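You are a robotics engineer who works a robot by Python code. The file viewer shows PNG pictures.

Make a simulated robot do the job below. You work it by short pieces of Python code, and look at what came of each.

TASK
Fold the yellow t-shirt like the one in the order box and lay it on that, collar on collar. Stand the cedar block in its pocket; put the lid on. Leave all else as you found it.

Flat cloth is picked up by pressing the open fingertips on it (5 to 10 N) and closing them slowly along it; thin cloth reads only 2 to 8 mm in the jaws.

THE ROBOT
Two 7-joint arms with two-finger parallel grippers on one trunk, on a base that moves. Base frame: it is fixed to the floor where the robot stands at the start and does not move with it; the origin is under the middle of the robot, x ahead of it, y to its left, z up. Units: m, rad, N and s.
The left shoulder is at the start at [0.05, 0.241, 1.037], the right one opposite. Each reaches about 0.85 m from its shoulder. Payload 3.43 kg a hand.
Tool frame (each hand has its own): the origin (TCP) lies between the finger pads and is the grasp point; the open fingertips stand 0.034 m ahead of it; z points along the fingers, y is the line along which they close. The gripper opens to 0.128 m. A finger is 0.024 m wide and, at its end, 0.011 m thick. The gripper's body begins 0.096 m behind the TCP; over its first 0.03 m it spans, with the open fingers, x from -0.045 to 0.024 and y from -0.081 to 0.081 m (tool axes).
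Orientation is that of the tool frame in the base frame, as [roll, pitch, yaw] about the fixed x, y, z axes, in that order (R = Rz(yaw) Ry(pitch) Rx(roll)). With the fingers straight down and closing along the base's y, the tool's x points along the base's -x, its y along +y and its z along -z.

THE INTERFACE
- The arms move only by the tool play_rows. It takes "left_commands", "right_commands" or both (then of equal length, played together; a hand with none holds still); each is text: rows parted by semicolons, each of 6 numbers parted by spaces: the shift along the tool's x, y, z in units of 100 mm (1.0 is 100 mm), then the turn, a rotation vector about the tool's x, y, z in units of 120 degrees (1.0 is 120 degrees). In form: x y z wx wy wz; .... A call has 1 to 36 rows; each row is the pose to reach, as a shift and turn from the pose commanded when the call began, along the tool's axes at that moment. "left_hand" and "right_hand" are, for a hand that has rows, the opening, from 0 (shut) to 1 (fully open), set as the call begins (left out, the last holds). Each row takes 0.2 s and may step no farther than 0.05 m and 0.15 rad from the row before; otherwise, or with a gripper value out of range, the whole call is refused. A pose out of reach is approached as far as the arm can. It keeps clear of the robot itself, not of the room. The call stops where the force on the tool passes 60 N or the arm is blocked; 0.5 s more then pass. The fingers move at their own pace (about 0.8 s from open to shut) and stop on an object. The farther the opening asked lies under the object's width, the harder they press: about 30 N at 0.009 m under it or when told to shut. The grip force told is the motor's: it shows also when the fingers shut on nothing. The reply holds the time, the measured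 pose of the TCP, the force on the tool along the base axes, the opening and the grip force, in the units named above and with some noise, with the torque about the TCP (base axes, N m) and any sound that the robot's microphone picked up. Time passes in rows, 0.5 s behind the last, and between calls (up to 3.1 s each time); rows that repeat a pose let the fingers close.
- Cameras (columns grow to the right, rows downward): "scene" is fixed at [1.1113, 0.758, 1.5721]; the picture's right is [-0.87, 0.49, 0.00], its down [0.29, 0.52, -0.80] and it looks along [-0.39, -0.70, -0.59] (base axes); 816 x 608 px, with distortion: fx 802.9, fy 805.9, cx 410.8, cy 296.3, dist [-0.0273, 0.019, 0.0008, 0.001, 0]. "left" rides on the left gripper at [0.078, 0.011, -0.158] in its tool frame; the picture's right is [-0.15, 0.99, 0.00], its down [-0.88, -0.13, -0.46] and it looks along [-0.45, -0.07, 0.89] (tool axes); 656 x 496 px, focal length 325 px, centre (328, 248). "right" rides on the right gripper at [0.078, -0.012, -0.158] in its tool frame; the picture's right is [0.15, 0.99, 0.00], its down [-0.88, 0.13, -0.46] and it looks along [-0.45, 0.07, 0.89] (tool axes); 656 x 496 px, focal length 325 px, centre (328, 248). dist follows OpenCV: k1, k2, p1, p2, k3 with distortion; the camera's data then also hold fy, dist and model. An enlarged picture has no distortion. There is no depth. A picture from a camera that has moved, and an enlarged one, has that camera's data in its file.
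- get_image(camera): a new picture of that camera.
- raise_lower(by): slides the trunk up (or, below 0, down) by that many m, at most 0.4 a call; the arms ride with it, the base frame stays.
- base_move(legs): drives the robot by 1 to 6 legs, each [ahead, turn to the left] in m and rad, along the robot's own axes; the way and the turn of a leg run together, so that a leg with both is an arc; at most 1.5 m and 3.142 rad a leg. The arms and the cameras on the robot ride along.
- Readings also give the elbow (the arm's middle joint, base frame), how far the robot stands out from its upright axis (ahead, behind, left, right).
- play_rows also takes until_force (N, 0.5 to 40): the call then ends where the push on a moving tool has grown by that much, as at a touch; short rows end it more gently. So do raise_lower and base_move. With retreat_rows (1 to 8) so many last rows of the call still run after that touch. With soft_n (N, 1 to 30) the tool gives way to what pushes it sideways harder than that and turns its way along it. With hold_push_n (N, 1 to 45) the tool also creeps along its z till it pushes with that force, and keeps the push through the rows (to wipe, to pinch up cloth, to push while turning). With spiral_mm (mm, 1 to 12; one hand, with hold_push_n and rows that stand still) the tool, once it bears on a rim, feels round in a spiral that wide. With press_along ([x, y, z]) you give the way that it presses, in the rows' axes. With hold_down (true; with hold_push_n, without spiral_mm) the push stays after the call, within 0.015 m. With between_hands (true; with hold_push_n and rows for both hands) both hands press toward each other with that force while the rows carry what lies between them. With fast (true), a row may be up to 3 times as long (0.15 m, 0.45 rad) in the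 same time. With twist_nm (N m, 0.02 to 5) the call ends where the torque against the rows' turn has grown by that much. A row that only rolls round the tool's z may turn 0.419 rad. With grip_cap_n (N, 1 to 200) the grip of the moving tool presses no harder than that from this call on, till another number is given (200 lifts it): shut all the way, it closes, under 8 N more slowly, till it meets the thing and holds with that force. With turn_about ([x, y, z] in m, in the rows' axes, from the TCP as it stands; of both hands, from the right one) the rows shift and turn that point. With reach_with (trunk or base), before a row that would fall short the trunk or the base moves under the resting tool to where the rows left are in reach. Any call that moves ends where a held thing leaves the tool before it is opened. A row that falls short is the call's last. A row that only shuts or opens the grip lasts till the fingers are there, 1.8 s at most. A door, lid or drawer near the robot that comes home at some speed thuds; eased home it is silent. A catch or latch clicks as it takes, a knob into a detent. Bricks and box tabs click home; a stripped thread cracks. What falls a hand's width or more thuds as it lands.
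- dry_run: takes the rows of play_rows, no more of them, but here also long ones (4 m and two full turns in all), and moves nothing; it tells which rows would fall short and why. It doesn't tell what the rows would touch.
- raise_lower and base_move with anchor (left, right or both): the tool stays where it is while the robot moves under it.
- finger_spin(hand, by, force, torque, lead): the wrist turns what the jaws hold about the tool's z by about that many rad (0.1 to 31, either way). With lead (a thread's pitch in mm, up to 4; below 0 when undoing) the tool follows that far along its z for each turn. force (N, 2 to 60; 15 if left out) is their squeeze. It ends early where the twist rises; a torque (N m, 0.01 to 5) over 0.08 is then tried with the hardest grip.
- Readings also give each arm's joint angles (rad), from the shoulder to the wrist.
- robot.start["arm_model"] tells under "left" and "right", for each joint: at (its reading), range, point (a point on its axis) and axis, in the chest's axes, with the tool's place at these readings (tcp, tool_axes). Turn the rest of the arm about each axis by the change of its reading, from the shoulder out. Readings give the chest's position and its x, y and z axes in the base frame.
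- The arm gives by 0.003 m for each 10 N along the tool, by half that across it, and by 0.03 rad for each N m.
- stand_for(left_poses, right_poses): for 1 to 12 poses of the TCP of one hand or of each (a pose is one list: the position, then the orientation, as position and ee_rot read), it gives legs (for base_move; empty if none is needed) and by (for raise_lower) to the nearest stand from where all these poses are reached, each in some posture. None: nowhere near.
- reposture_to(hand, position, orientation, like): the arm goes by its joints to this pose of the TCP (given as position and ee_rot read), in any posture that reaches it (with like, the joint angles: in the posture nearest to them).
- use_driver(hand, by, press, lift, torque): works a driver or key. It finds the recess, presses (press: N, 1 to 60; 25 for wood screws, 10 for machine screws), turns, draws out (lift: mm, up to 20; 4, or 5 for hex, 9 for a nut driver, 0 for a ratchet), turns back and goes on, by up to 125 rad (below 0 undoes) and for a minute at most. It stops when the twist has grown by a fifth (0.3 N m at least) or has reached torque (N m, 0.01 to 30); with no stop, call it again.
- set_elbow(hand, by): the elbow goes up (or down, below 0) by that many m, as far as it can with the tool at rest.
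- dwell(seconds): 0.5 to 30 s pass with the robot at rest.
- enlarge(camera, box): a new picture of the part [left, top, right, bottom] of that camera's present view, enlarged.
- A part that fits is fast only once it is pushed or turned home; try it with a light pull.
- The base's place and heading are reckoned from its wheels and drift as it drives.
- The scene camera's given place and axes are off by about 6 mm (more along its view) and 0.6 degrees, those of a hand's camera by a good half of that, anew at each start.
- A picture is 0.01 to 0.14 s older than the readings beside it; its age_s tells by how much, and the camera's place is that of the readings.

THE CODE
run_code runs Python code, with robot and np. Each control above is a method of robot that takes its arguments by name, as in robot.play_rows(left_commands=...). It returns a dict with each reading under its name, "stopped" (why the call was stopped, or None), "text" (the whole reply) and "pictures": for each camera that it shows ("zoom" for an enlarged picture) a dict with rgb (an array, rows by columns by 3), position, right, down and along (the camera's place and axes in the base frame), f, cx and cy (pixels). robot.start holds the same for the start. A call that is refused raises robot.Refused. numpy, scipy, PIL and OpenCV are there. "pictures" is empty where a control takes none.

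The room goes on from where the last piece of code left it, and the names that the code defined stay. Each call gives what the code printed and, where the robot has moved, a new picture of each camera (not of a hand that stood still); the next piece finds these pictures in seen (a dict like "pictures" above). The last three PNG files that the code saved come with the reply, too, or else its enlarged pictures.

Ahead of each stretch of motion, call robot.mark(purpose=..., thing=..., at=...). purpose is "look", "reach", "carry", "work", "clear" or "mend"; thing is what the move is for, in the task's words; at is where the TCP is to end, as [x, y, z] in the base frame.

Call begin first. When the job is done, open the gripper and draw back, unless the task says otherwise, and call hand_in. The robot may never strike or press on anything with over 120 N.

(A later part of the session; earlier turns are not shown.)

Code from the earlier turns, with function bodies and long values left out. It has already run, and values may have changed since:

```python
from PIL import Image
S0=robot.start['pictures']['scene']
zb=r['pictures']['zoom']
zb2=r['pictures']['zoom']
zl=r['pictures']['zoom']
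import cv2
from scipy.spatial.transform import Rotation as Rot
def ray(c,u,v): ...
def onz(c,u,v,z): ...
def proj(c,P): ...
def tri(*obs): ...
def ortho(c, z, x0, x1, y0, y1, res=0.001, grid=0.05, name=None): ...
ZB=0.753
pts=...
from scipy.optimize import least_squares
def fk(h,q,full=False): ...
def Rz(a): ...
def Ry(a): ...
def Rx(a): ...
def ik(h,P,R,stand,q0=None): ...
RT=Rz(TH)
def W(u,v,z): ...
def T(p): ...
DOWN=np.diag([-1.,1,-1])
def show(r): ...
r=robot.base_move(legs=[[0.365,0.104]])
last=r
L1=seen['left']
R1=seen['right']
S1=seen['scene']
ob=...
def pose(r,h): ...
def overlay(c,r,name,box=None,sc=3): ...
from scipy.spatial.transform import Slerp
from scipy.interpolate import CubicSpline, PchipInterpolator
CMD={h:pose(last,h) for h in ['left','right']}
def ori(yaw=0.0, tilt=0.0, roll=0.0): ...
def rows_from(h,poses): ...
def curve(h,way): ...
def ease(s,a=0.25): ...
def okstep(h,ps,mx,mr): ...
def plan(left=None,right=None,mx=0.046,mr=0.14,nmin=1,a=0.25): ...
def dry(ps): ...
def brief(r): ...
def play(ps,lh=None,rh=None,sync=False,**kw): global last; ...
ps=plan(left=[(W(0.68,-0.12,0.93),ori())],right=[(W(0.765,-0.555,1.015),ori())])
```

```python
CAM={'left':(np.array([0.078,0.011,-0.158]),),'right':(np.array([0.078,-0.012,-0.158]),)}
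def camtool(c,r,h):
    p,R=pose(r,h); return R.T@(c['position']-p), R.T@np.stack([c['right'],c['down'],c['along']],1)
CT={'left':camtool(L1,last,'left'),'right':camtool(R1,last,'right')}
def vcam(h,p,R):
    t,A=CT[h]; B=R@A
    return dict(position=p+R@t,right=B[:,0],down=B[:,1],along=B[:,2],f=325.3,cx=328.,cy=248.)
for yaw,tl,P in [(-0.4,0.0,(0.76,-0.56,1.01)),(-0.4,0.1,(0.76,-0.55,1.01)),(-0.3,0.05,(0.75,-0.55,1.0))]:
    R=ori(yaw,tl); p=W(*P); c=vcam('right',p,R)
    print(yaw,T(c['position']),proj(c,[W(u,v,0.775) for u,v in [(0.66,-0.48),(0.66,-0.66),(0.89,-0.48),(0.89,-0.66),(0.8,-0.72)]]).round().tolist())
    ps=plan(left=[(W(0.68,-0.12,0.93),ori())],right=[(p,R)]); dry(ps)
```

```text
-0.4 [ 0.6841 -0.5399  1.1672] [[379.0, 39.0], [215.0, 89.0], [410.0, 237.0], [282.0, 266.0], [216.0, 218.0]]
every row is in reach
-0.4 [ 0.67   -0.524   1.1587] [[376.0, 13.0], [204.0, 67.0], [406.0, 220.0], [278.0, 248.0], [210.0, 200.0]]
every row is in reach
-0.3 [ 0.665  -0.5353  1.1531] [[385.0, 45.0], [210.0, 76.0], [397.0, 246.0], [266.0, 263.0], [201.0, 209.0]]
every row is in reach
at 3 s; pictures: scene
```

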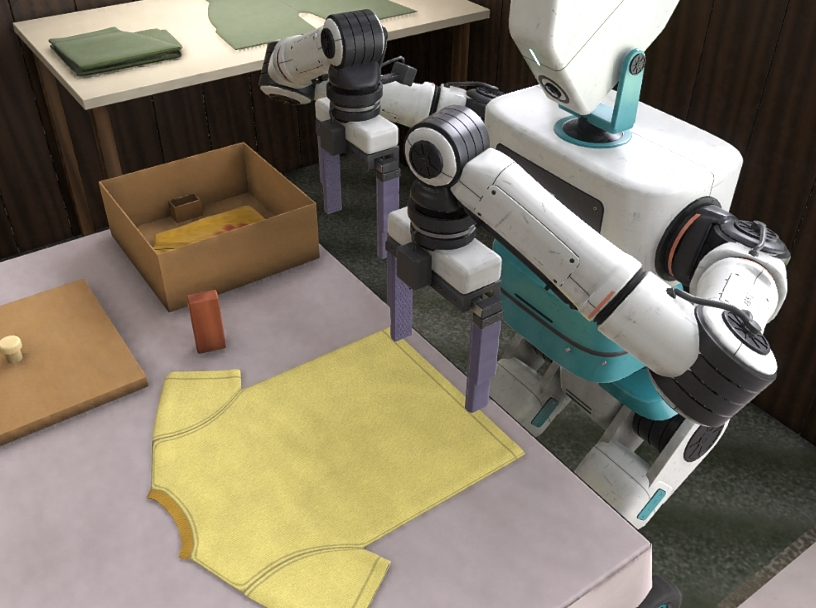

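```python
p=W(0.76,-0.585,1.005); R=ori(-0.4,0.0)
ps=plan(right=[(p,R)]); dry(ps)
robot.mark(purpose='look',thing='folded t-shirt in the order box',at=p.tolist())
r=play(ps)
R2=robot.get_image(camera='right')['pictures']['right']; r2=r
z=robot.enlarge(camera='right',box=[150,10,510,300]); Z2=z['pictures']['zoom']
```

```text
every row is in reach
t 5.5 stopped None
   left uvz [0.7797 0.1249 1.0154] F [0.7, 1.0, 1.6] w 0.1281 g 0.1 err mm [0.4 0.3 0.2]
   right uvz [ 0.7606 -0.5852  1.0044] F [0.5, -1.6, 0.3] w 0.1281 g 0.1 err mm [ 0.6 -0.2 -0.6]
at 6 s; pictures: scene, right, 038_zoom.png
```

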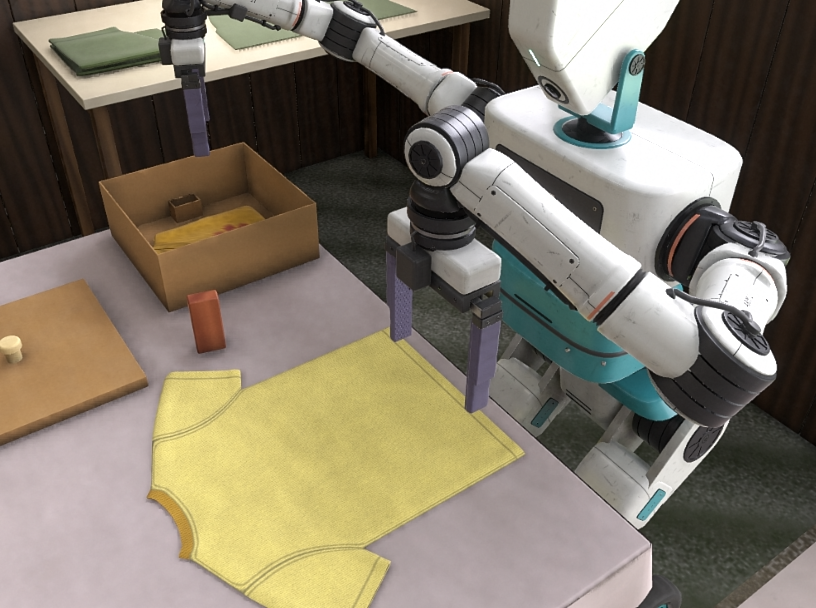

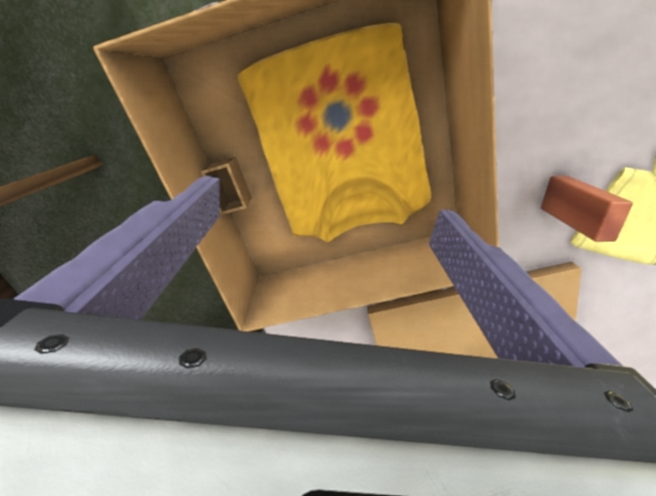

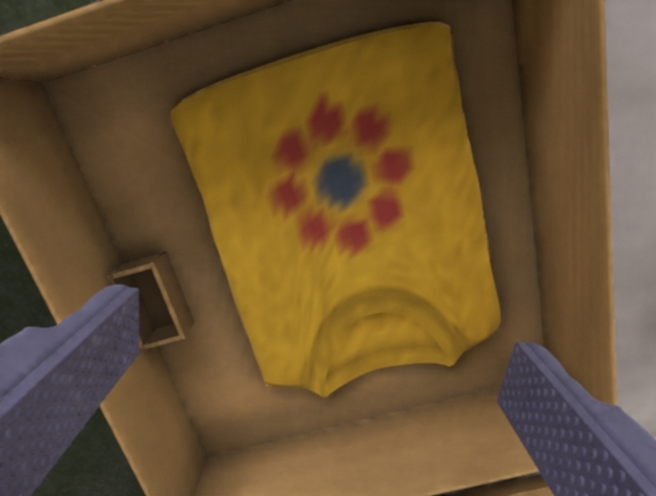

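```python
def orthoT(c,z,u0,u1,v0,v1,res=0.0005,grid=0.05,name=None):
    c2=dict(c)
    for k in ['position','right','down','along']: c2[k]=RT.T@np.array(c[k])
    return ortho(c2,z,u0,u1,v0,v1,res,grid,name)
for nm,o in {'rim NR':[(R2,95,47),(zb,521,43)],'rim FR':[(R2,242,331),(zb,33,175)],'floor NR':[(R2,163,58),(zb,540,209)],'model NR':[(Z2,171,111),(zb2,640,156)],'model FR':[(Z2,266,383),(zb2,98,324)],
  'pocket near-in':[(Z2,158,258),(zb2,365,119)],'pocket far-in':[(Z2,184,340),(zb2,208,164)],'pocket near-out':[(Z2,110,274),(zb2,327,81)]}.items():
    p,e=tri(*o); print(nm,T(p),e)
orthoT(Z2,0.775,0.6,0.95,-0.8,-0.4,name='o2.png')
z=robot.enlarge(camera='right',box=[520,150,656,280]); Z2b=z['pictures']['zoom']
Image.fromarray(Z2b['rgb']).save('blk.png')
```

```text
rim NR [ 0.6227 -0.7281  0.8782] [0.0033, 0.0033]
rim FR [ 0.9084 -0.7249  0.8773] [0.0046, 0.0046]
floor NR [ 0.6247 -0.7271  0.7693] [0.004, 0.004]
model NR [ 0.6605 -0.6545  0.782 ] [0.005, 0.005]
model FR [ 0.8464 -0.6525  0.7823] [0.0043, 0.0043]
pocket near-in [ 0.7378 -0.6892  0.8033] [0.0056, 0.0056]
pocket far-in [ 0.7921 -0.6923  0.8029] [0.0035, 0.0035]
pocket near-out [ 0.7385 -0.723   0.802 ] [0.0042, 0.0042]
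at 6 s; pictures: o2.png, blk.png
```

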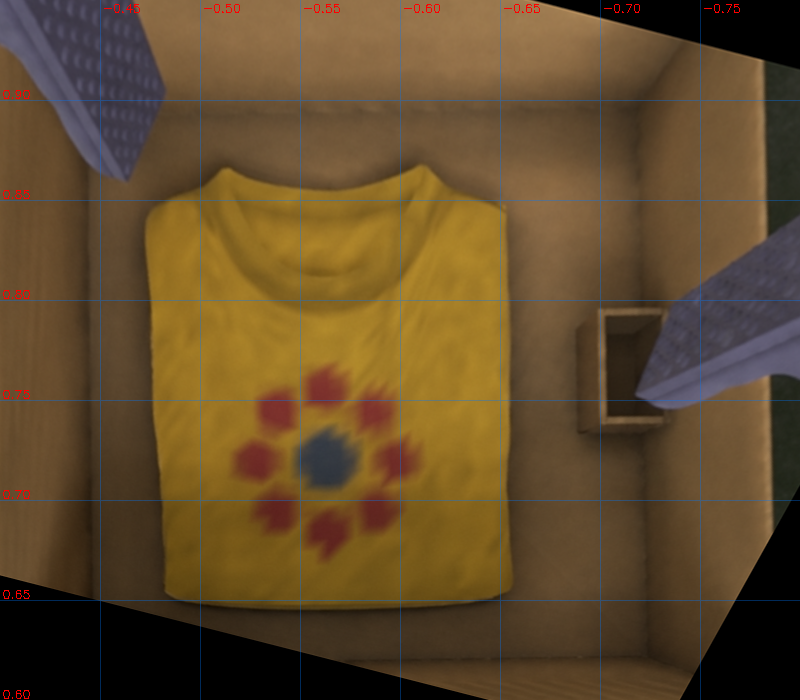

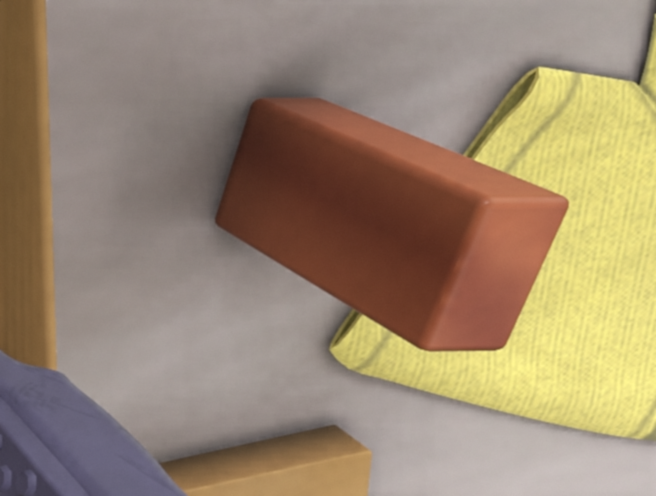

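```python
def crop(c,box,sc,name,grid=10):
    x0,y0,x1,y1=box
    im=cv2.resize(np.ascontiguousarray(c['rgb'][y0:y1,x0:x1]),None,fx=sc,fy=sc,interpolation=cv2.INTER_CUBIC)
    if name: Image.fromarray(im).save(name)
    return im
def uncrop(box,sc,x,y): return (box[0]+(x+0.5)/sc-0.5, box[1]+(y+0.5)/sc-0.5)
ZLf=robot.enlarge(camera='left',box=[200,150,464,350])['pictures']['zoom']
ZRf=robot.enlarge(camera='right',box=[200,130,464,330])['pictures']['zoom']
ZSf=robot.enlarge(camera='scene',box=[370,300,540,470])['pictures']['zoom']
ZSr=robot.enlarge(camera='scene',box=[140,90,276,192])['pictures']['zoom']
for c in (ZLf,ZRf,ZSf,ZSr): print(c['f'],c['cx'],c['cy'],c['rgb'].shape)
Image.fromarray(np.hstack([ZLf['rgb'],ZRf['rgb']])).save('a.png')
Image.fromarray(ZSf['rgb']).save('b.png'); Image.fromarray(ZSr['rgb']).save('c.png')
```

```text
806.7 318.1 243.0 (496, 656, 3)
806.7 318.1 292.6 (496, 656, 3)
2867.1 250.0 -13.2 (606, 816, 3)
4736.7 1609.8 1220.0 (606, 816, 3)
at 6 s; pictures: a.png, b.png, c.png
```

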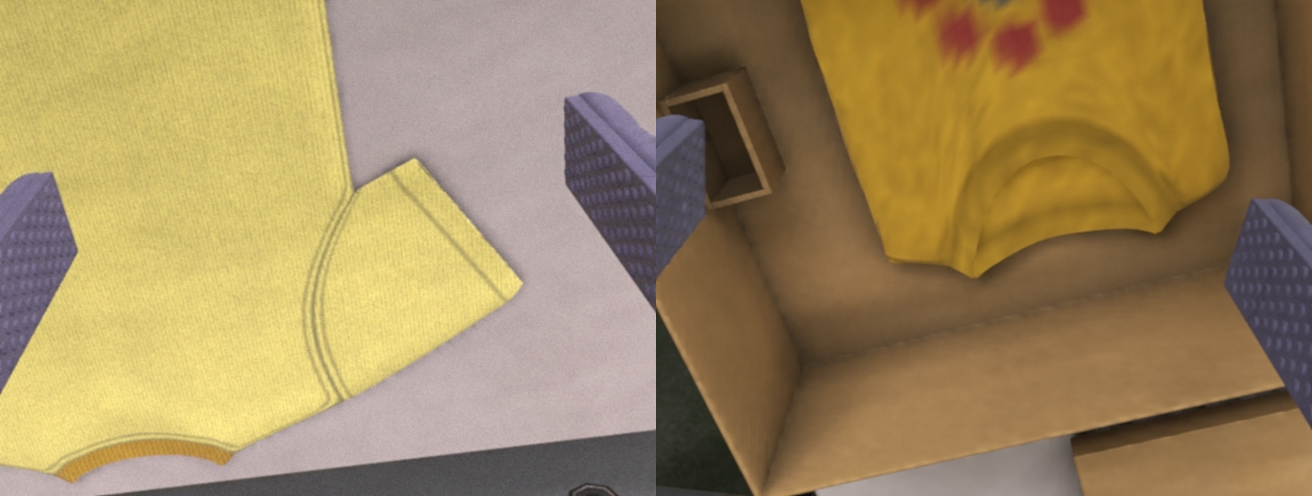

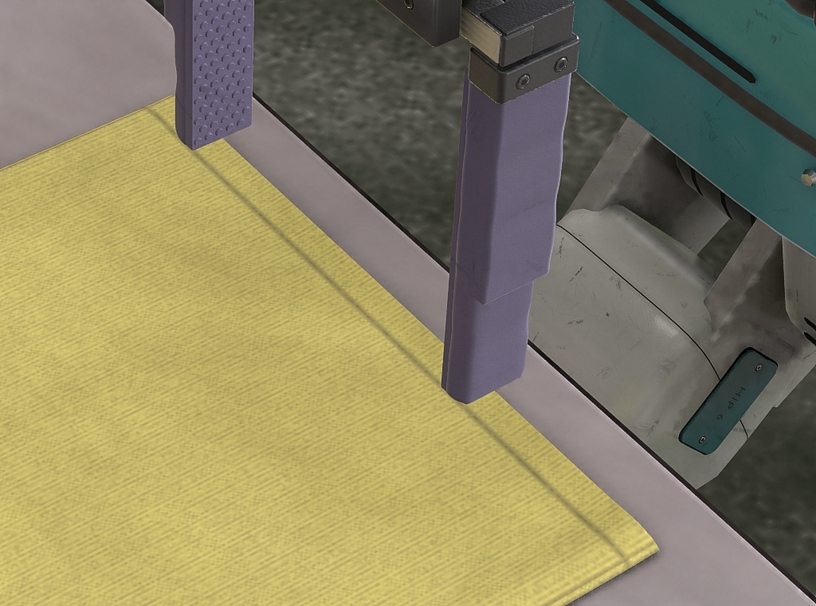

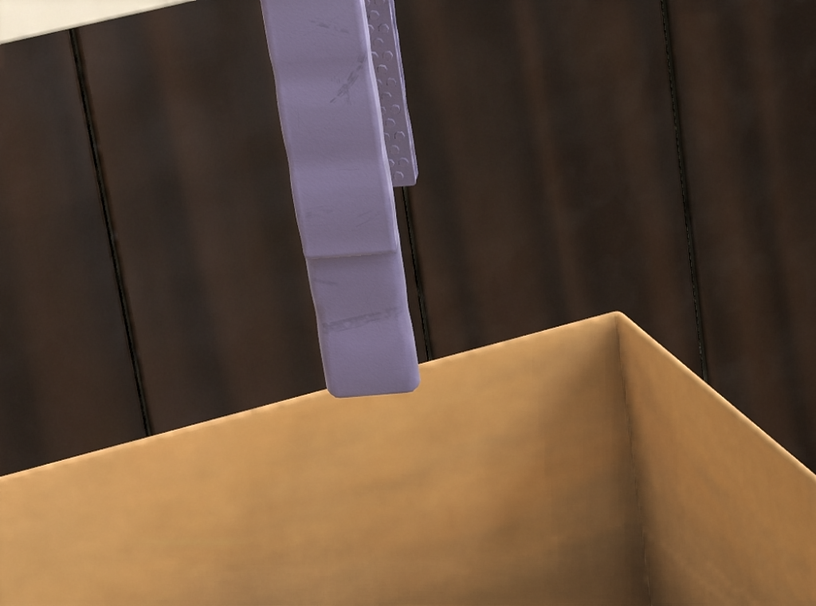

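```python
ZSn=robot.enlarge(camera='scene', box=[120,440,340,604])['pictures']['zoom']
def corr(c,e):
    # e: shift (camera axes) and turn (camera axes)
    A=np.stack([c['right'],c['down'],c['along']],1).astype(float)
    U,_,Vt=np.linalg.svd(A); A=U@Vt
    B=A@Rot.from_rotvec(e[3:]).as_matrix(); d=dict(c)
    d['position']=np.array(c['position'])+A@e[:3]; d['right'],d['down'],d['along']=B[:,0],B[:,1],B[:,2]
    return d
def tp(r,h,x,y,z=0.034):
    p,R=pose(r,h); return p+R@np.array([x,y,z])
w=0.064
known=[('left',ZLf,52,172,tp(r2,'left',.012,-w)),('left',ZLf,78,251,tp(r2,'left',-.012,-w)),('left',ZLf,565,97,tp(r2,'left',.012,w)),('left',ZLf,566,185,tp(r2,'left',-.012,w)),
('right',ZRf,47,121,tp(r2,'right',.012,-w)),('right',ZRf,49,214,tp(r2,'right',-.012,-w)),('right',ZRf,596,200,tp(r2,'right',.012,w)),('right',ZRf,569,286,tp(r2,'right',-.012,w)),
('scene',ZSf,194,150,tp(r2,'left',-.012,-w)),('scene',ZSf,252,125,tp(r2,'left',.012,-w)),('scene',ZSf,442,386,tp(r2,'left',-.012,w)),('scene',ZSr,417,184,tp(r2,'right',.012,-w)),('scene',ZSr,373,395,tp(r2,'right',0,0.075))]
F={'hemL':[('scene',ZSf,659,548),('right',R1,585.5,117)],
'hemR':[('scene',S0,389,327),('left',L1,14.5,53.5),('right',R1,305.5,71.5)],
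'slvR_low':[('scene',zl,753,341),('left',L1,86,254),('right',R1,261.5,260),('right',Z2b,539,67)],
'slvR_top':[('scene',zl,527,350),('left',L1,81,312),('right',R1,220.5,305),('right',Z2b,330,349)],
'pitR':[('scene',zl,757,400),('right',Z2b,640,84),('right',R1,285.5,271)],
'slvL_low':[('left',ZLf,416,158),('scene',S0,391,561)],'pitL':[('left',ZLf,353,190),('scene',S0,364,548)],
'neckL':[('left',ZLf,225,464),('scene',ZSn,220,434)],'neckR':[('left',ZLf,72,483),('scene',ZSn,100,213)],
'rimNR':[('right',R2,95,47),('scene',zb,521,43)],'rimFR':[('right',R2,242,331),('scene',zb,33,175)],'floorNR':[('right',R2,163,58),('scene',zb,540,209)],
'pkNI':[('right',ZRf,71,84),('scene',zb2,365,119)],'pkFI':[('right',ZRf,115,192),('scene',zb2,208,164)],'pkNO':[('right',ZRf,8,103),('scene',zb2,327,81)],
'bT--':[('scene',zl,678,93),('right',Z2b,483,200)],'bT-+':[('scene',zl,684,119),('right',Z2b,569,202)],'bT++':[('scene',zl,593,138),('right',Z2b,504,348)],'bT+-':[('scene',zl,587,109),('right',Z2b,422,349)],
'bB-+':[('scene',zl,709,271),('right',Z2b,322,100)],
'lidT+':[('scene',zl,462,358),('right',Z2b,372,455)],'lidB+':[('scene',zl,466,391),('right',Z2b,336,426)],'lidT-':[('scene',zl,265,58),('right',ZRf,416,455)]}
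flat=['hemL','hemR','slvR_low','slvR_top','pitR','slvL_low','pitL','neckL','neckR']
names=list(F); IDX={'scene':0,'left':1,'right':2}
def resid(x):
    E=x[:18].reshape(3,6); zt=x[18]; P=x[19:].reshape(-1,3); out=[]
    def ob(k,c,u,v,p,s=1.):
        sig=s*(0.7 if c['f']<900 and (c['f']<400 or k=='scene') else 2.0)
        out.extend((proj(corr(c,E[IDX[k]]),p)[0]-[u,v])/sig)
    for k,c,u,v,p in known: ob(k,c,u,v,p,1.5)
    for n,p in zip(names,P):
        for k,c,u,v in F[n]: ob(k,c,u,v,p,2. if n.startswith(('bT','slvR')) else 1.)
        if n in flat: out.append((p[2]-zt-0.003)/0.002)
        if n in ('bB-+','lidB+'): out.append((p[2]-zt)/0.001)
    out.append((P[names.index('rimNR')][2]-P[names.index('rimFR')][2])/0.0005)
    out.append((P[names.index('lidT+')][2]-P[names.index('lidT-')][2])/0.0007)
    out.extend(E[0]/[.01,.01,.015,.013,.013,.013])
    for i in (1,2): out.extend(E[i]/[.004,.004,.008,.007,.007,.007])
    return np.array(out)
x0=np.r_[np.zeros(18),0.753,np.concatenate([tri(*[o[1:] for o in F[n]])[0] for n in names])]
s=least_squares(resid,x0,loss='soft_l1',x_scale=0.01)
EE={k:s.x[:18].reshape(3,6)[i] for k,i in IDX.items()}
print(EE,'zt',s.x[18],'rms',np.sqrt(np.mean(s.fun**2)),np.abs(s.fun).max())
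PT={n:p for n,p in zip(names,s.x[19:].reshape(-1,3))}
for n in names: print(n,T(PT[n]))
print(s.fun[:26].round(1))
```

```text
{'scene': array([-0.0004,  0.0025, -0.0047, -0.0026,  0.0023, -0.0168]), 'left': array([ 0.0025, -0.0012,  0.0024, -0.001 ,  0.0003, -0.0007]), 'right': array([-0.001 ,  0.0023,  0.0125, -0.005 ,  0.0002, -0.0009])} zt 0.7501146036072114 rms 0.5825427848103388 3.2415528734305052
hemL [0.6226 0.1264 0.752 ]
hemR [ 0.6285 -0.2039  0.7524]
slvR_low [ 0.8748 -0.2385  0.7547]
slvR_top [ 0.9669 -0.2941  0.7535]
pitR [ 0.8901 -0.2027  0.7514]
slvL_low [0.8684 0.1686 0.7549]
pitL [0.8843 0.133  0.7522]
neckL [1.0751 0.0231 0.7519]
neckR [ 1.0765 -0.0842  0.7529]
rimNR [ 0.6277 -0.7323  0.8646]
rimFR [ 0.9158 -0.7266  0.8645]
floorNR [ 0.6297 -0.7308  0.7552]
pkNI [ 0.7448 -0.6946  0.7892]
pkFI [ 0.798  -0.6942  0.7894]
pkNO [ 0.7455 -0.7252  0.7891]
bT-- [ 0.8644 -0.3249  0.8483]
bT-+ [ 0.8705 -0.3033  0.8483]
bT++ [ 0.9119 -0.3129  0.8478]
bT+- [ 0.906  -0.3354  0.8487]
bB-+ [ 0.8699 -0.3031  0.7511]
lidT+ [ 1.0013 -0.2873  0.7699]
lidB+ [ 1.002  -0.2867  0.7499]
lidT- [ 1.0053 -0.5865  0.7695]
[ 0.2 -1.2  0.4  0.2  0.  -0.3 -0.1  0.6  1.5 -0.4  1.   0.9 -0.7 -0.8 -1.3  0.1 -0.2  0.3  0.9 -0.3 -0.6 -0.6 -0.5 -0.3 -0.2 -0.7]
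at 6 s; pictures: 045_zoom.png
```

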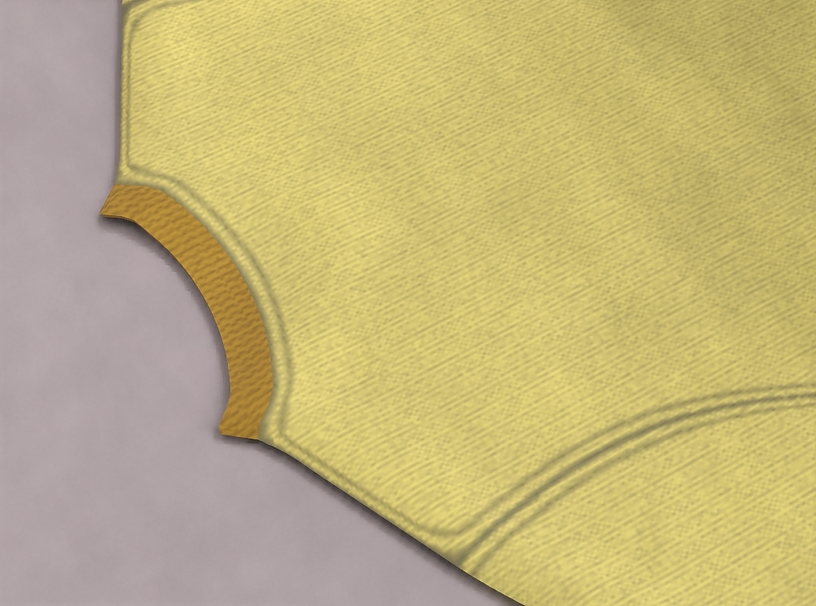

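```python
TH=0.116; RT=Rz(TH); ZT=0.750
def C(k,c): return corr(c,EE[k])
for n in names: print(n,T(PT[n]))
print('slvL_top',T(onz(C('left',ZLf),523,283,0.754)),'shL',T(onz(C('left',ZLf),338,403,0.753)),'shR',T(onz(C('scene',ZSn),122,8,0.753)))
for nm,(u,v) in {'rimNL':(767,247),'rimFL':(233,420)}.items(): print(nm,T(onz(C('scene',zb),u,v,0.8645)))
print('model corners',tri((C('right',Z2),171,111),(C('scene',zb2),640,156)),tri((C('right',Z2),266,383),(C('scene',zb2),98,324)))
a=orthoT(C('scene',S0),0.753,0.55,1.15,-0.4,0.35,res=0.001)
b=orthoT(C('left',L1),0.753,0.55,1.15,-0.4,0.35,res=0.001)
Image.fromarray(np.hstack([a,b])).save('o1.png')
orthoT(C('right',Z2),0.768,0.6,0.95,-0.8,-0.4,name='o2.png');
```

```text
hemL [0.6248 0.1152 0.752 ]
hemR [ 0.6247 -0.2152  0.7524]
slvR_low [ 0.8703 -0.2542  0.7547]
slvR_top [ 0.9615 -0.3115  0.7535]
pitR [ 0.8863 -0.2187  0.7514]
slvL_low [0.8713 0.153  0.7549]
pitL [0.8865 0.1171 0.7522]
neckL [1.0753 0.0038 0.7519]
neckR [ 1.0748 -0.1036  0.7529]
rimNR [ 0.6145 -0.7435  0.8646]
rimFR [ 0.9026 -0.743   0.8645]
floorNR [ 0.6165 -0.742   0.7552]
pkNI [ 0.7322 -0.7079  0.7892]
pkFI [ 0.7854 -0.7084  0.7894]
pkNO [ 0.7324 -0.7385  0.7891]
bT-- [ 0.8584 -0.3404  0.8483]
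bT-+ [ 0.8649 -0.3189  0.8483]
bT++ [ 0.9062 -0.3293  0.8478]
bT+- [ 0.8998 -0.3517  0.8487]
bB-+ [ 0.8643 -0.3187  0.7511]
lidT+ [ 0.9959 -0.3053  0.7699]
lidB+ [ 0.9967 -0.3047  0.7499]
lidT- [ 0.9946 -0.6045  0.7695]
slvL_top [0.9607 0.209  0.754 ] shL [1.0335 0.0874 0.753 ] shR [ 1.0336 -0.1914  0.753 ]
rimNL [ 0.6144 -0.4572  0.8645]
rimFL [ 0.9024 -0.4567  0.8645]
model corners (array([ 0.7269, -0.5889,  0.7687]), [0.001, 0.001]) (array([ 0.9129, -0.5676,  0.769 ]), [0.0003, 0.0003])
at 6 s; pictures: o1.png, o2.png
```

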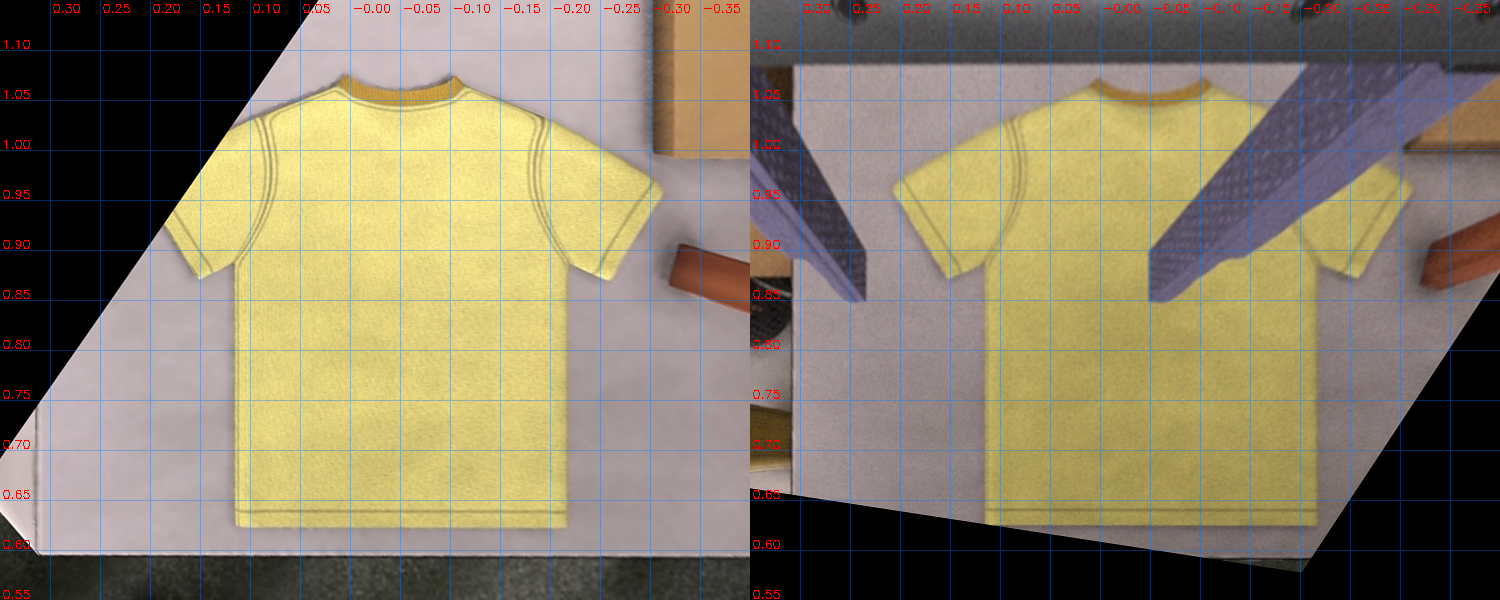

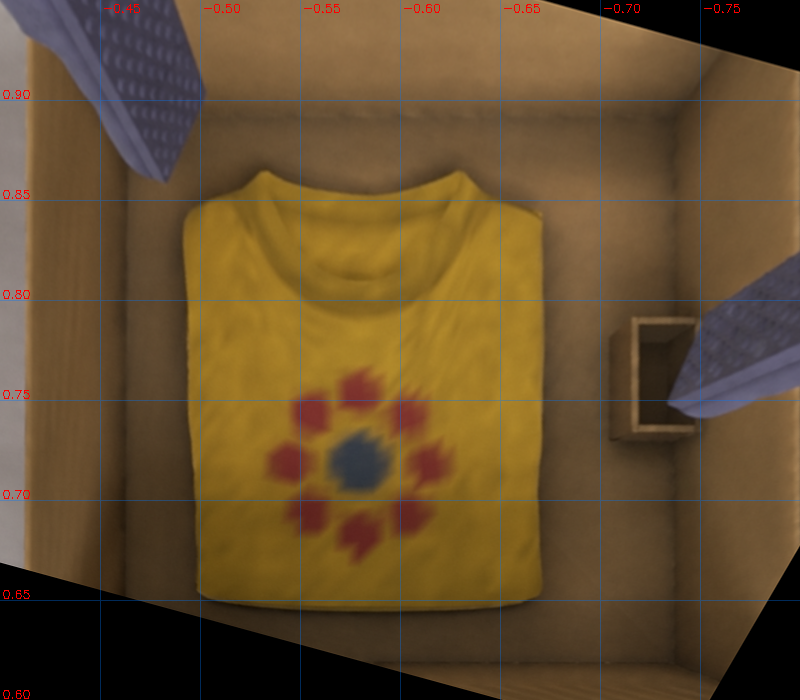

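```python
OL=0.036; OR=0.040
pL=W(0.640,-0.191,0.793); pR=W(0.945,-0.274,0.793)
psA=plan(left=[(W(0.67,-0.12,0.90),ori()),(W(0.641,-0.189,0.825),ori()),(pL,ori())],
        right=[(W(0.89,-0.37,0.955),ori(-0.15)),(W(0.945,-0.277,0.85),ori()),(pR,ori())])
print(len(psA['left'])); dry(psA)
def cat(*pss):
    return {h:sum([p[h] for p in pss],[]) for h in pss[0]}
sv=dict(CMD); CMD.update({h:p[-1] for h,p in psA.items()})
psB=plan(left=[(W(0.64,-0.138,0.82),ori()),(W(0.64,-0.10,0.80),ori(0,0,-0.4))],right=[(W(0.945,-0.138,0.89),ori(0,0.15,-0.1)),(W(0.945,-0.02,0.80),ori(0,0.3,-0.35))])
CMD.update(sv); dry(cat(psA,psB))
print(T(ori(0,0,-0.4)[:,2]))
```

```text
16
every row is in reach
every row is in reach
[ 0.     -0.3894 -0.9211]
at 6 s; pictures: scene
```

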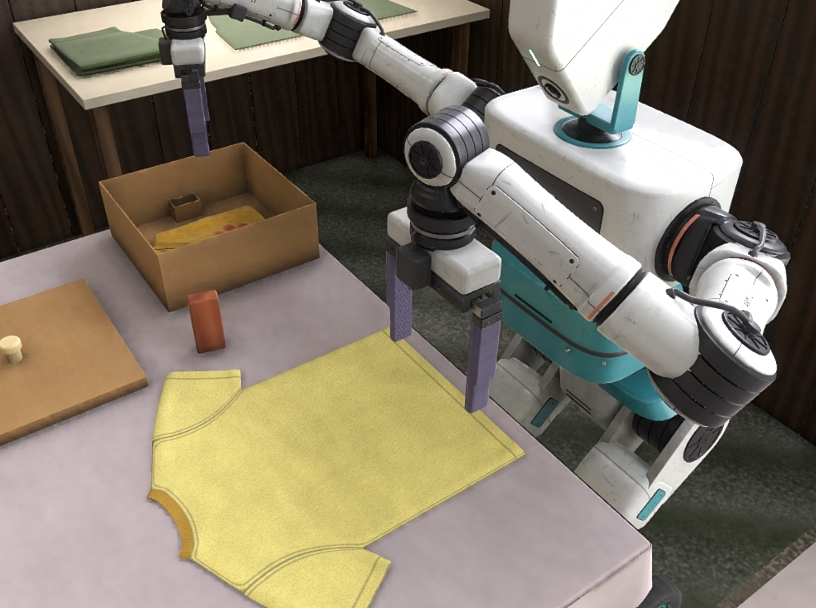

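```python
OBS={'block':[(0.858,0.907),(-0.352,-0.318),(0.75,0.849)],'lid':[(0.995,1.295),(-0.605,-0.305),(0.75,0.77)],
 'wallN':[(0.6145,0.618),(-0.743,-0.457),(0.75,0.8645)],'wallF':[(0.899,0.9026),(-0.743,-0.457),(0.75,0.8645)],'wallL':[(0.6145,0.9026),(-0.4605,-0.457),(0.75,0.8645)],'wallR':[(0.6145,0.9026),(-0.743,-0.7395),(0.75,0.8645)]}
def handpts(h,w):
    q=[]
    for s in (-1,1):
        for z in np.linspace(0.034,-0.096,27):
            t=0.011 if z>0.0 else 0.018
            for x in (-0.012,0,0.012):
                for y in (w/2,w/2+t): q.append([x,s*y,z])
    for x in np.linspace(-0.045,0.024,8):
        for y in np.linspace(-0.081,0.081,17):
            q+= [[x,y,-0.096],[x,y,-0.126]]
    for x in (0.055,0.078,0.1):
        for y in (-0.035,0,0.035): q+= [[x,y,-0.14],[x,y,-0.18]]
    return np.array(q)
def clear(ps,w={'left':0.04,'right':0.04}):
    for h,pp in ps.items():
        q=handpts(h,w[h]); res={}
        full=[CMD[h]]+pp
        full=full+[((a[0]+b[0])/2,b[1]) for a,b in zip(full,full[1:])]
        for p,R in full:
            X=(p+q@R.T)@RT
            for n,b in OBS.items():
                b=np.array(b); d=np.linalg.norm(np.maximum(0,np.maximum(b[:,0]-X,X-b[:,1])),axis=1).min()
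                res[n]=min(res.get(n,9),d)
        print(h,{k:round(v,3) for k,v in res.items() if v<0.08})
clear(psA)
robot.mark(purpose='reach',thing='yellow t-shirt',at=pR.tolist())
r=play(psA,lh=OL/0.128,rh=OR/0.128)
def zooms(name='hz.png',box=(200,130,464,330),hands=('left','right')):
    global ZH
    ZH={h:robot.enlarge(camera=h,box=list(box))['pictures']['zoom'] for h in hands}
    Image.fromarray(np.hstack([ZH[h]['rgb'] for h in hands])).save(name)
zooms()
```

```text
left {}
right {'block': np.float64(0.017), 'lid': np.float64(0.038), 'wallF': np.float64(0.075), 'wallL': np.float64(0.073)}
t 9.2 stopped None
   left uvz [ 0.6404 -0.1914  0.7931] F [0.6, 1.8, 1.2] w 0.0355 g 0.1 err mm [ 0.4 -0.4  0.1]
   right uvz [ 0.9453 -0.2733  0.7929] F [0.8, -1.0, 0.2] w 0.0397 g 0.1 err mm [ 0.3  0.7 -0.1]
at 9 s; pictures: scene, right, left, hz.png
```

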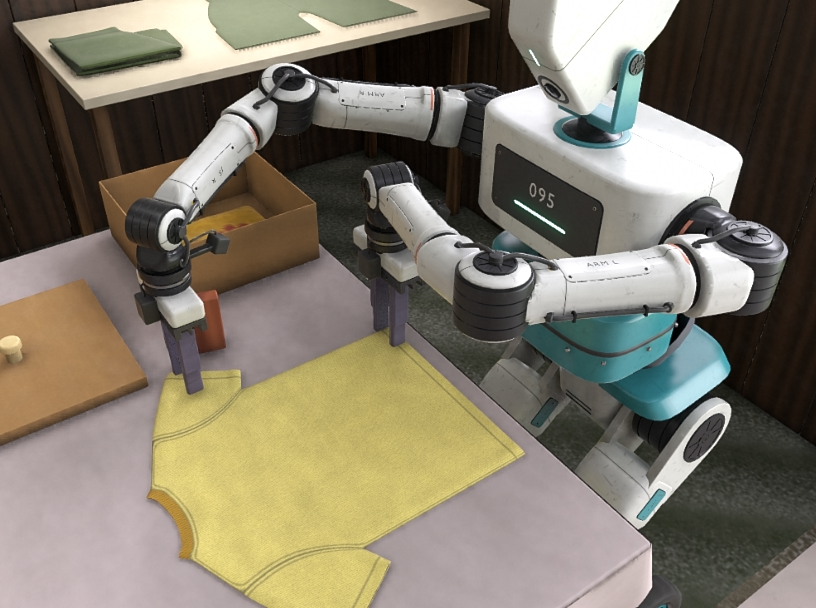

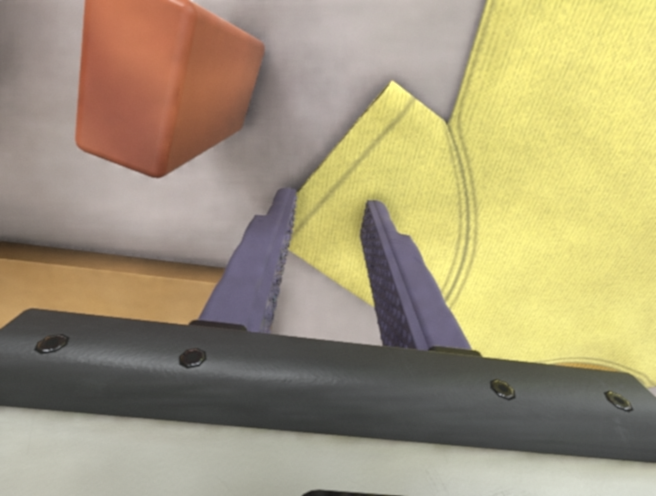

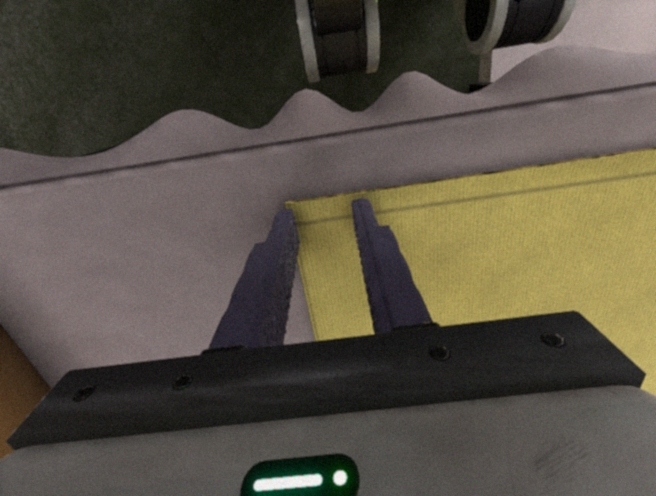

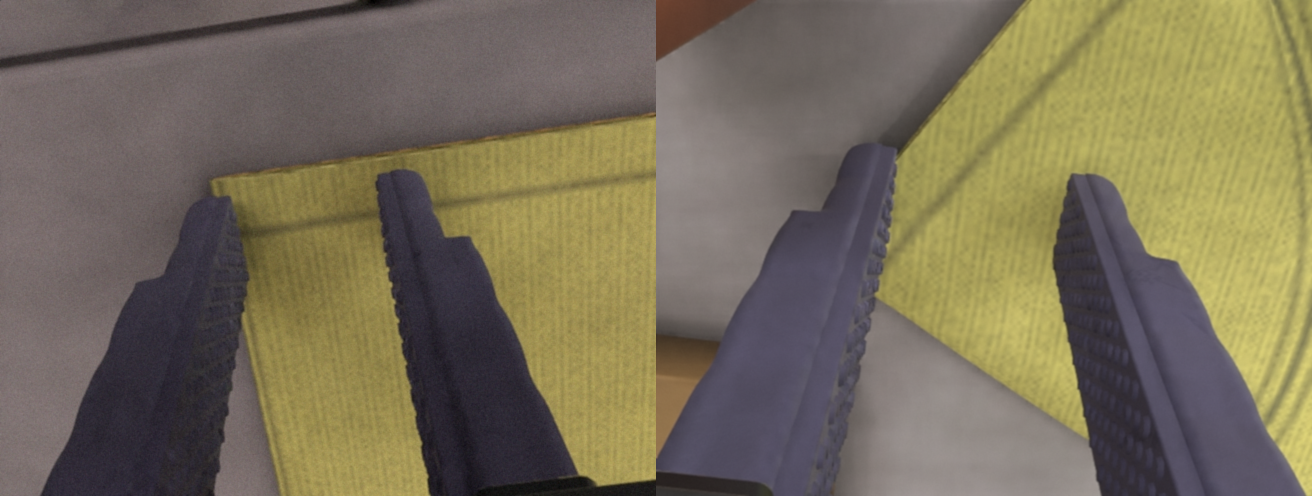

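```python
def shifted(h,d): return (CMD[h][0]+RT@np.array(d,float),CMD[h][1])
ps={h:[shifted(h,(0,0.001,-0.004))]*4 for h in ['left','right']}
r=play(ps,hold_push_n=7)
print(r['text'])
```

```text
t 10.2 stopped None
   left uvz [ 0.6398 -0.1902  0.7886] F [0.8, 2.3, 5.8] w 0.0353 g 0.0 err mm [-0.2 -0.2 -0.4]
   right uvz [ 0.9454 -0.2733  0.7885] F [-1.8, -2.1, 7.7] w 0.0397 g 0.2 err mm [ 0.4 -0.3 -0.5]
time_s: 10.2
left_position: [0.6575, -0.1149, 0.7886]
left_ee_rot: [-3.14, -0.003, -3.028]
left_contact_force: [0.8, 2.3, 5.8]
left_mean force: [0.74, 1.7, 2.99]
left_wrist_torque: [-0.28, 0.06, 0.1]
left_grip_width: 0.0353
left_grip_force: 0.0
left_joint angles: [1.597, -0.311, -1.628, 1.525, -1.539, 1.504, -1.306]
left_elbow: [0.685, 0.184, 1.043]
right_position: [0.9707, -0.162, 0.7885]
right_ee_rot: [3.142, 0.0, -3.03]
right_contact_force: [-1.8, -2.1, 7.7]
right_mean force: [-1.98, -1.97, 7.33]
right_wrist_torque: [0.16, 0.16, 0.09]
right_grip_width: 0.0397
right_grip_force: 0.2
right_joint angles: [1.791, 0.52, -2.047, 1.134, -1.234, 1.332, -2.616]
right_elbow: [0.725, -0.322, 1.089]
left joints allow a turn about the tool's z of: [1.571, -3.142]
right joints allow a turn about the tool's z of: [5.76, -0.349]
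trunk travel left (down, up): [-0.208, 0.193]
robot x, y, heading: [0.3617, 0.0213, 0.113]
stands out: [0.63, 0.28, 0.3, 0.45]
chest position: [0.3609, 0.0203, 1.0367]
chest axes: [[0.9939, 0.1107, 0.0012], [-0.1107, 0.9939, -0.0004], [-0.0012, 0.0003, 1.0]]
at 10 s; pictures: scene, right, left
```

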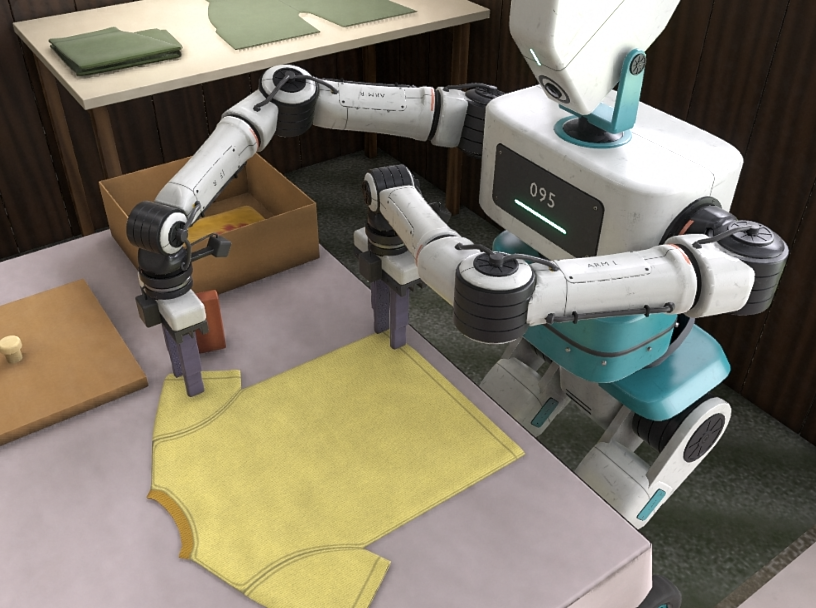

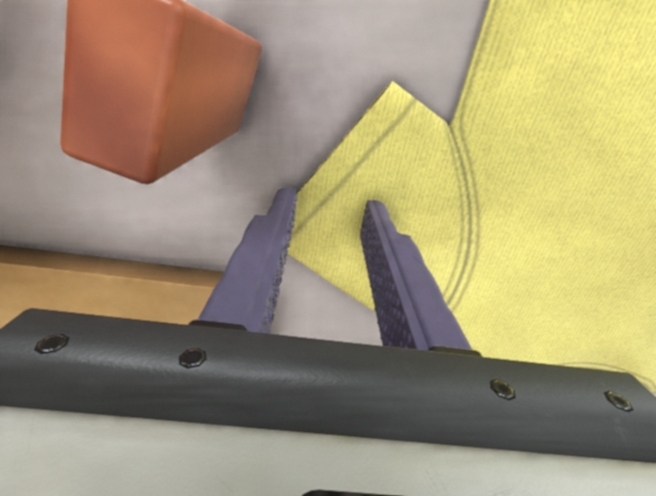

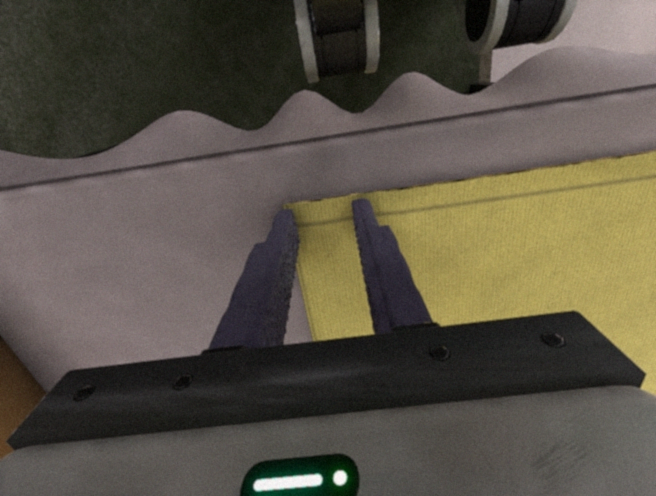

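```python
robot.mark(purpose='work',thing='yellow t-shirt',at=W(0.945,-0.256,0.788).tolist())
fr=[0.0,0.25,0.5,0.75,1,1,1,1]
ps={'left':[shifted('left',(0,0.014*f,0)) for f in fr],'right':[shifted('right',(0,0.016*f,0)) for f in fr]}
r=play(ps,lh=0,rh=0,hold_push_n=8,grip_cap_n=7.5)
zooms()
```

```text
t 14.8 stopped None
   left uvz [ 0.6392 -0.1783  0.7886] F [-0.2, -3.1, 7.9] w 0.0036 g 6.4 err mm [-0.8 -2.3 -0.4]
   right uvz [ 0.9465 -0.2591  0.7885] F [0.0, -5.7, 9.0] w 0.0027 g 10.1 err mm [ 1.5 -2.1 -0.5]
at 15 s; pictures: scene, right, left, hz.png
```

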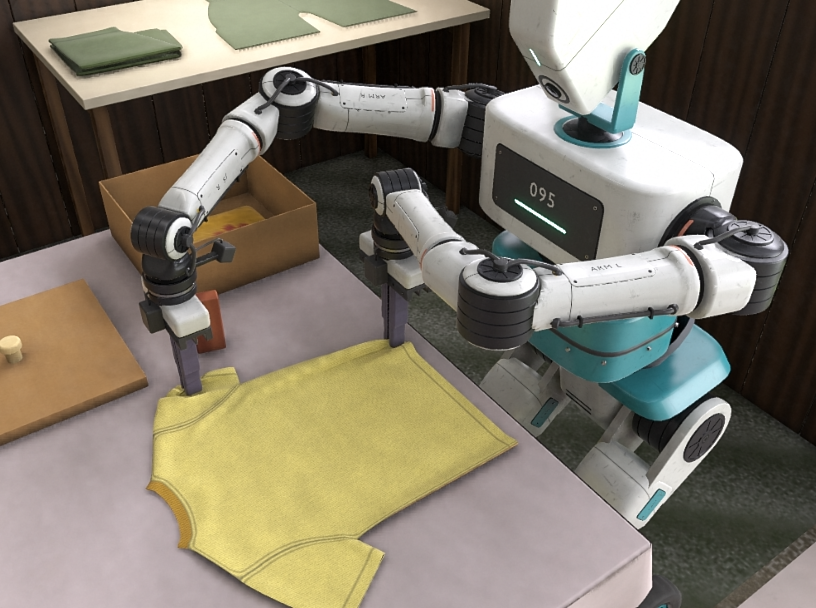

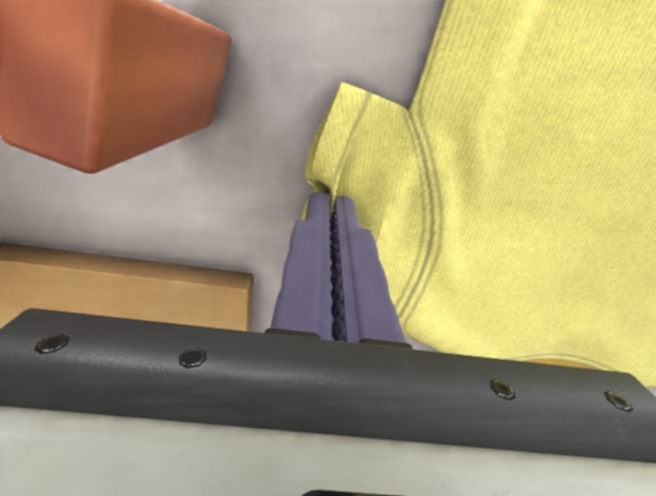

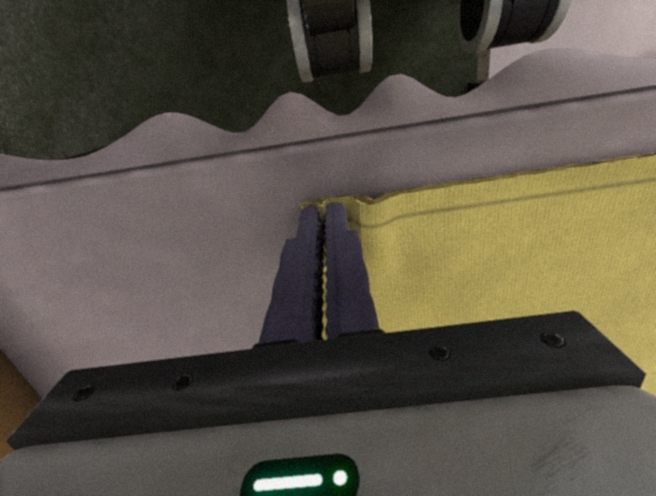

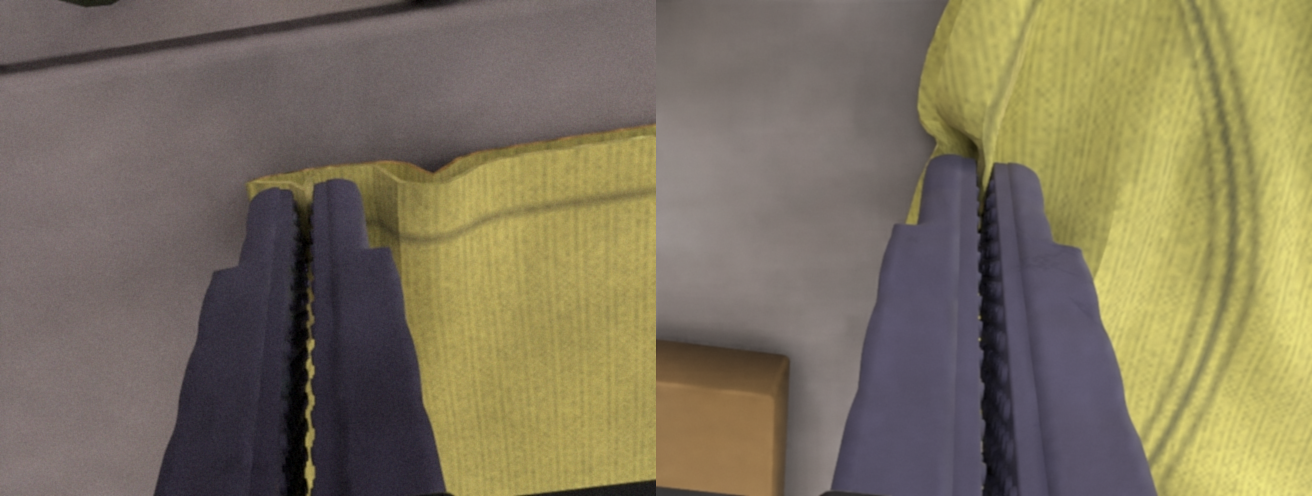

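```python
def top(name='o1.png',z=0.753,u0=0.55,u1=1.15,v0=-0.4,v1=0.35,res=0.0008):
    c=C('scene',robot.get_image(camera='scene')['pictures']['scene'])
    return orthoT(c,z,u0,u1,v0,v1,res=res,name=name)
top()
zooms('hz2.png',(280,165,390,248))
z=robot.enlarge(camera='scene',box=[130,300,430,460])['pictures']['zoom']; Image.fromarray(z['rgb']).save('b.png')
```

```text
at 15 s; pictures: o1.png, hz2.png, b.png
```

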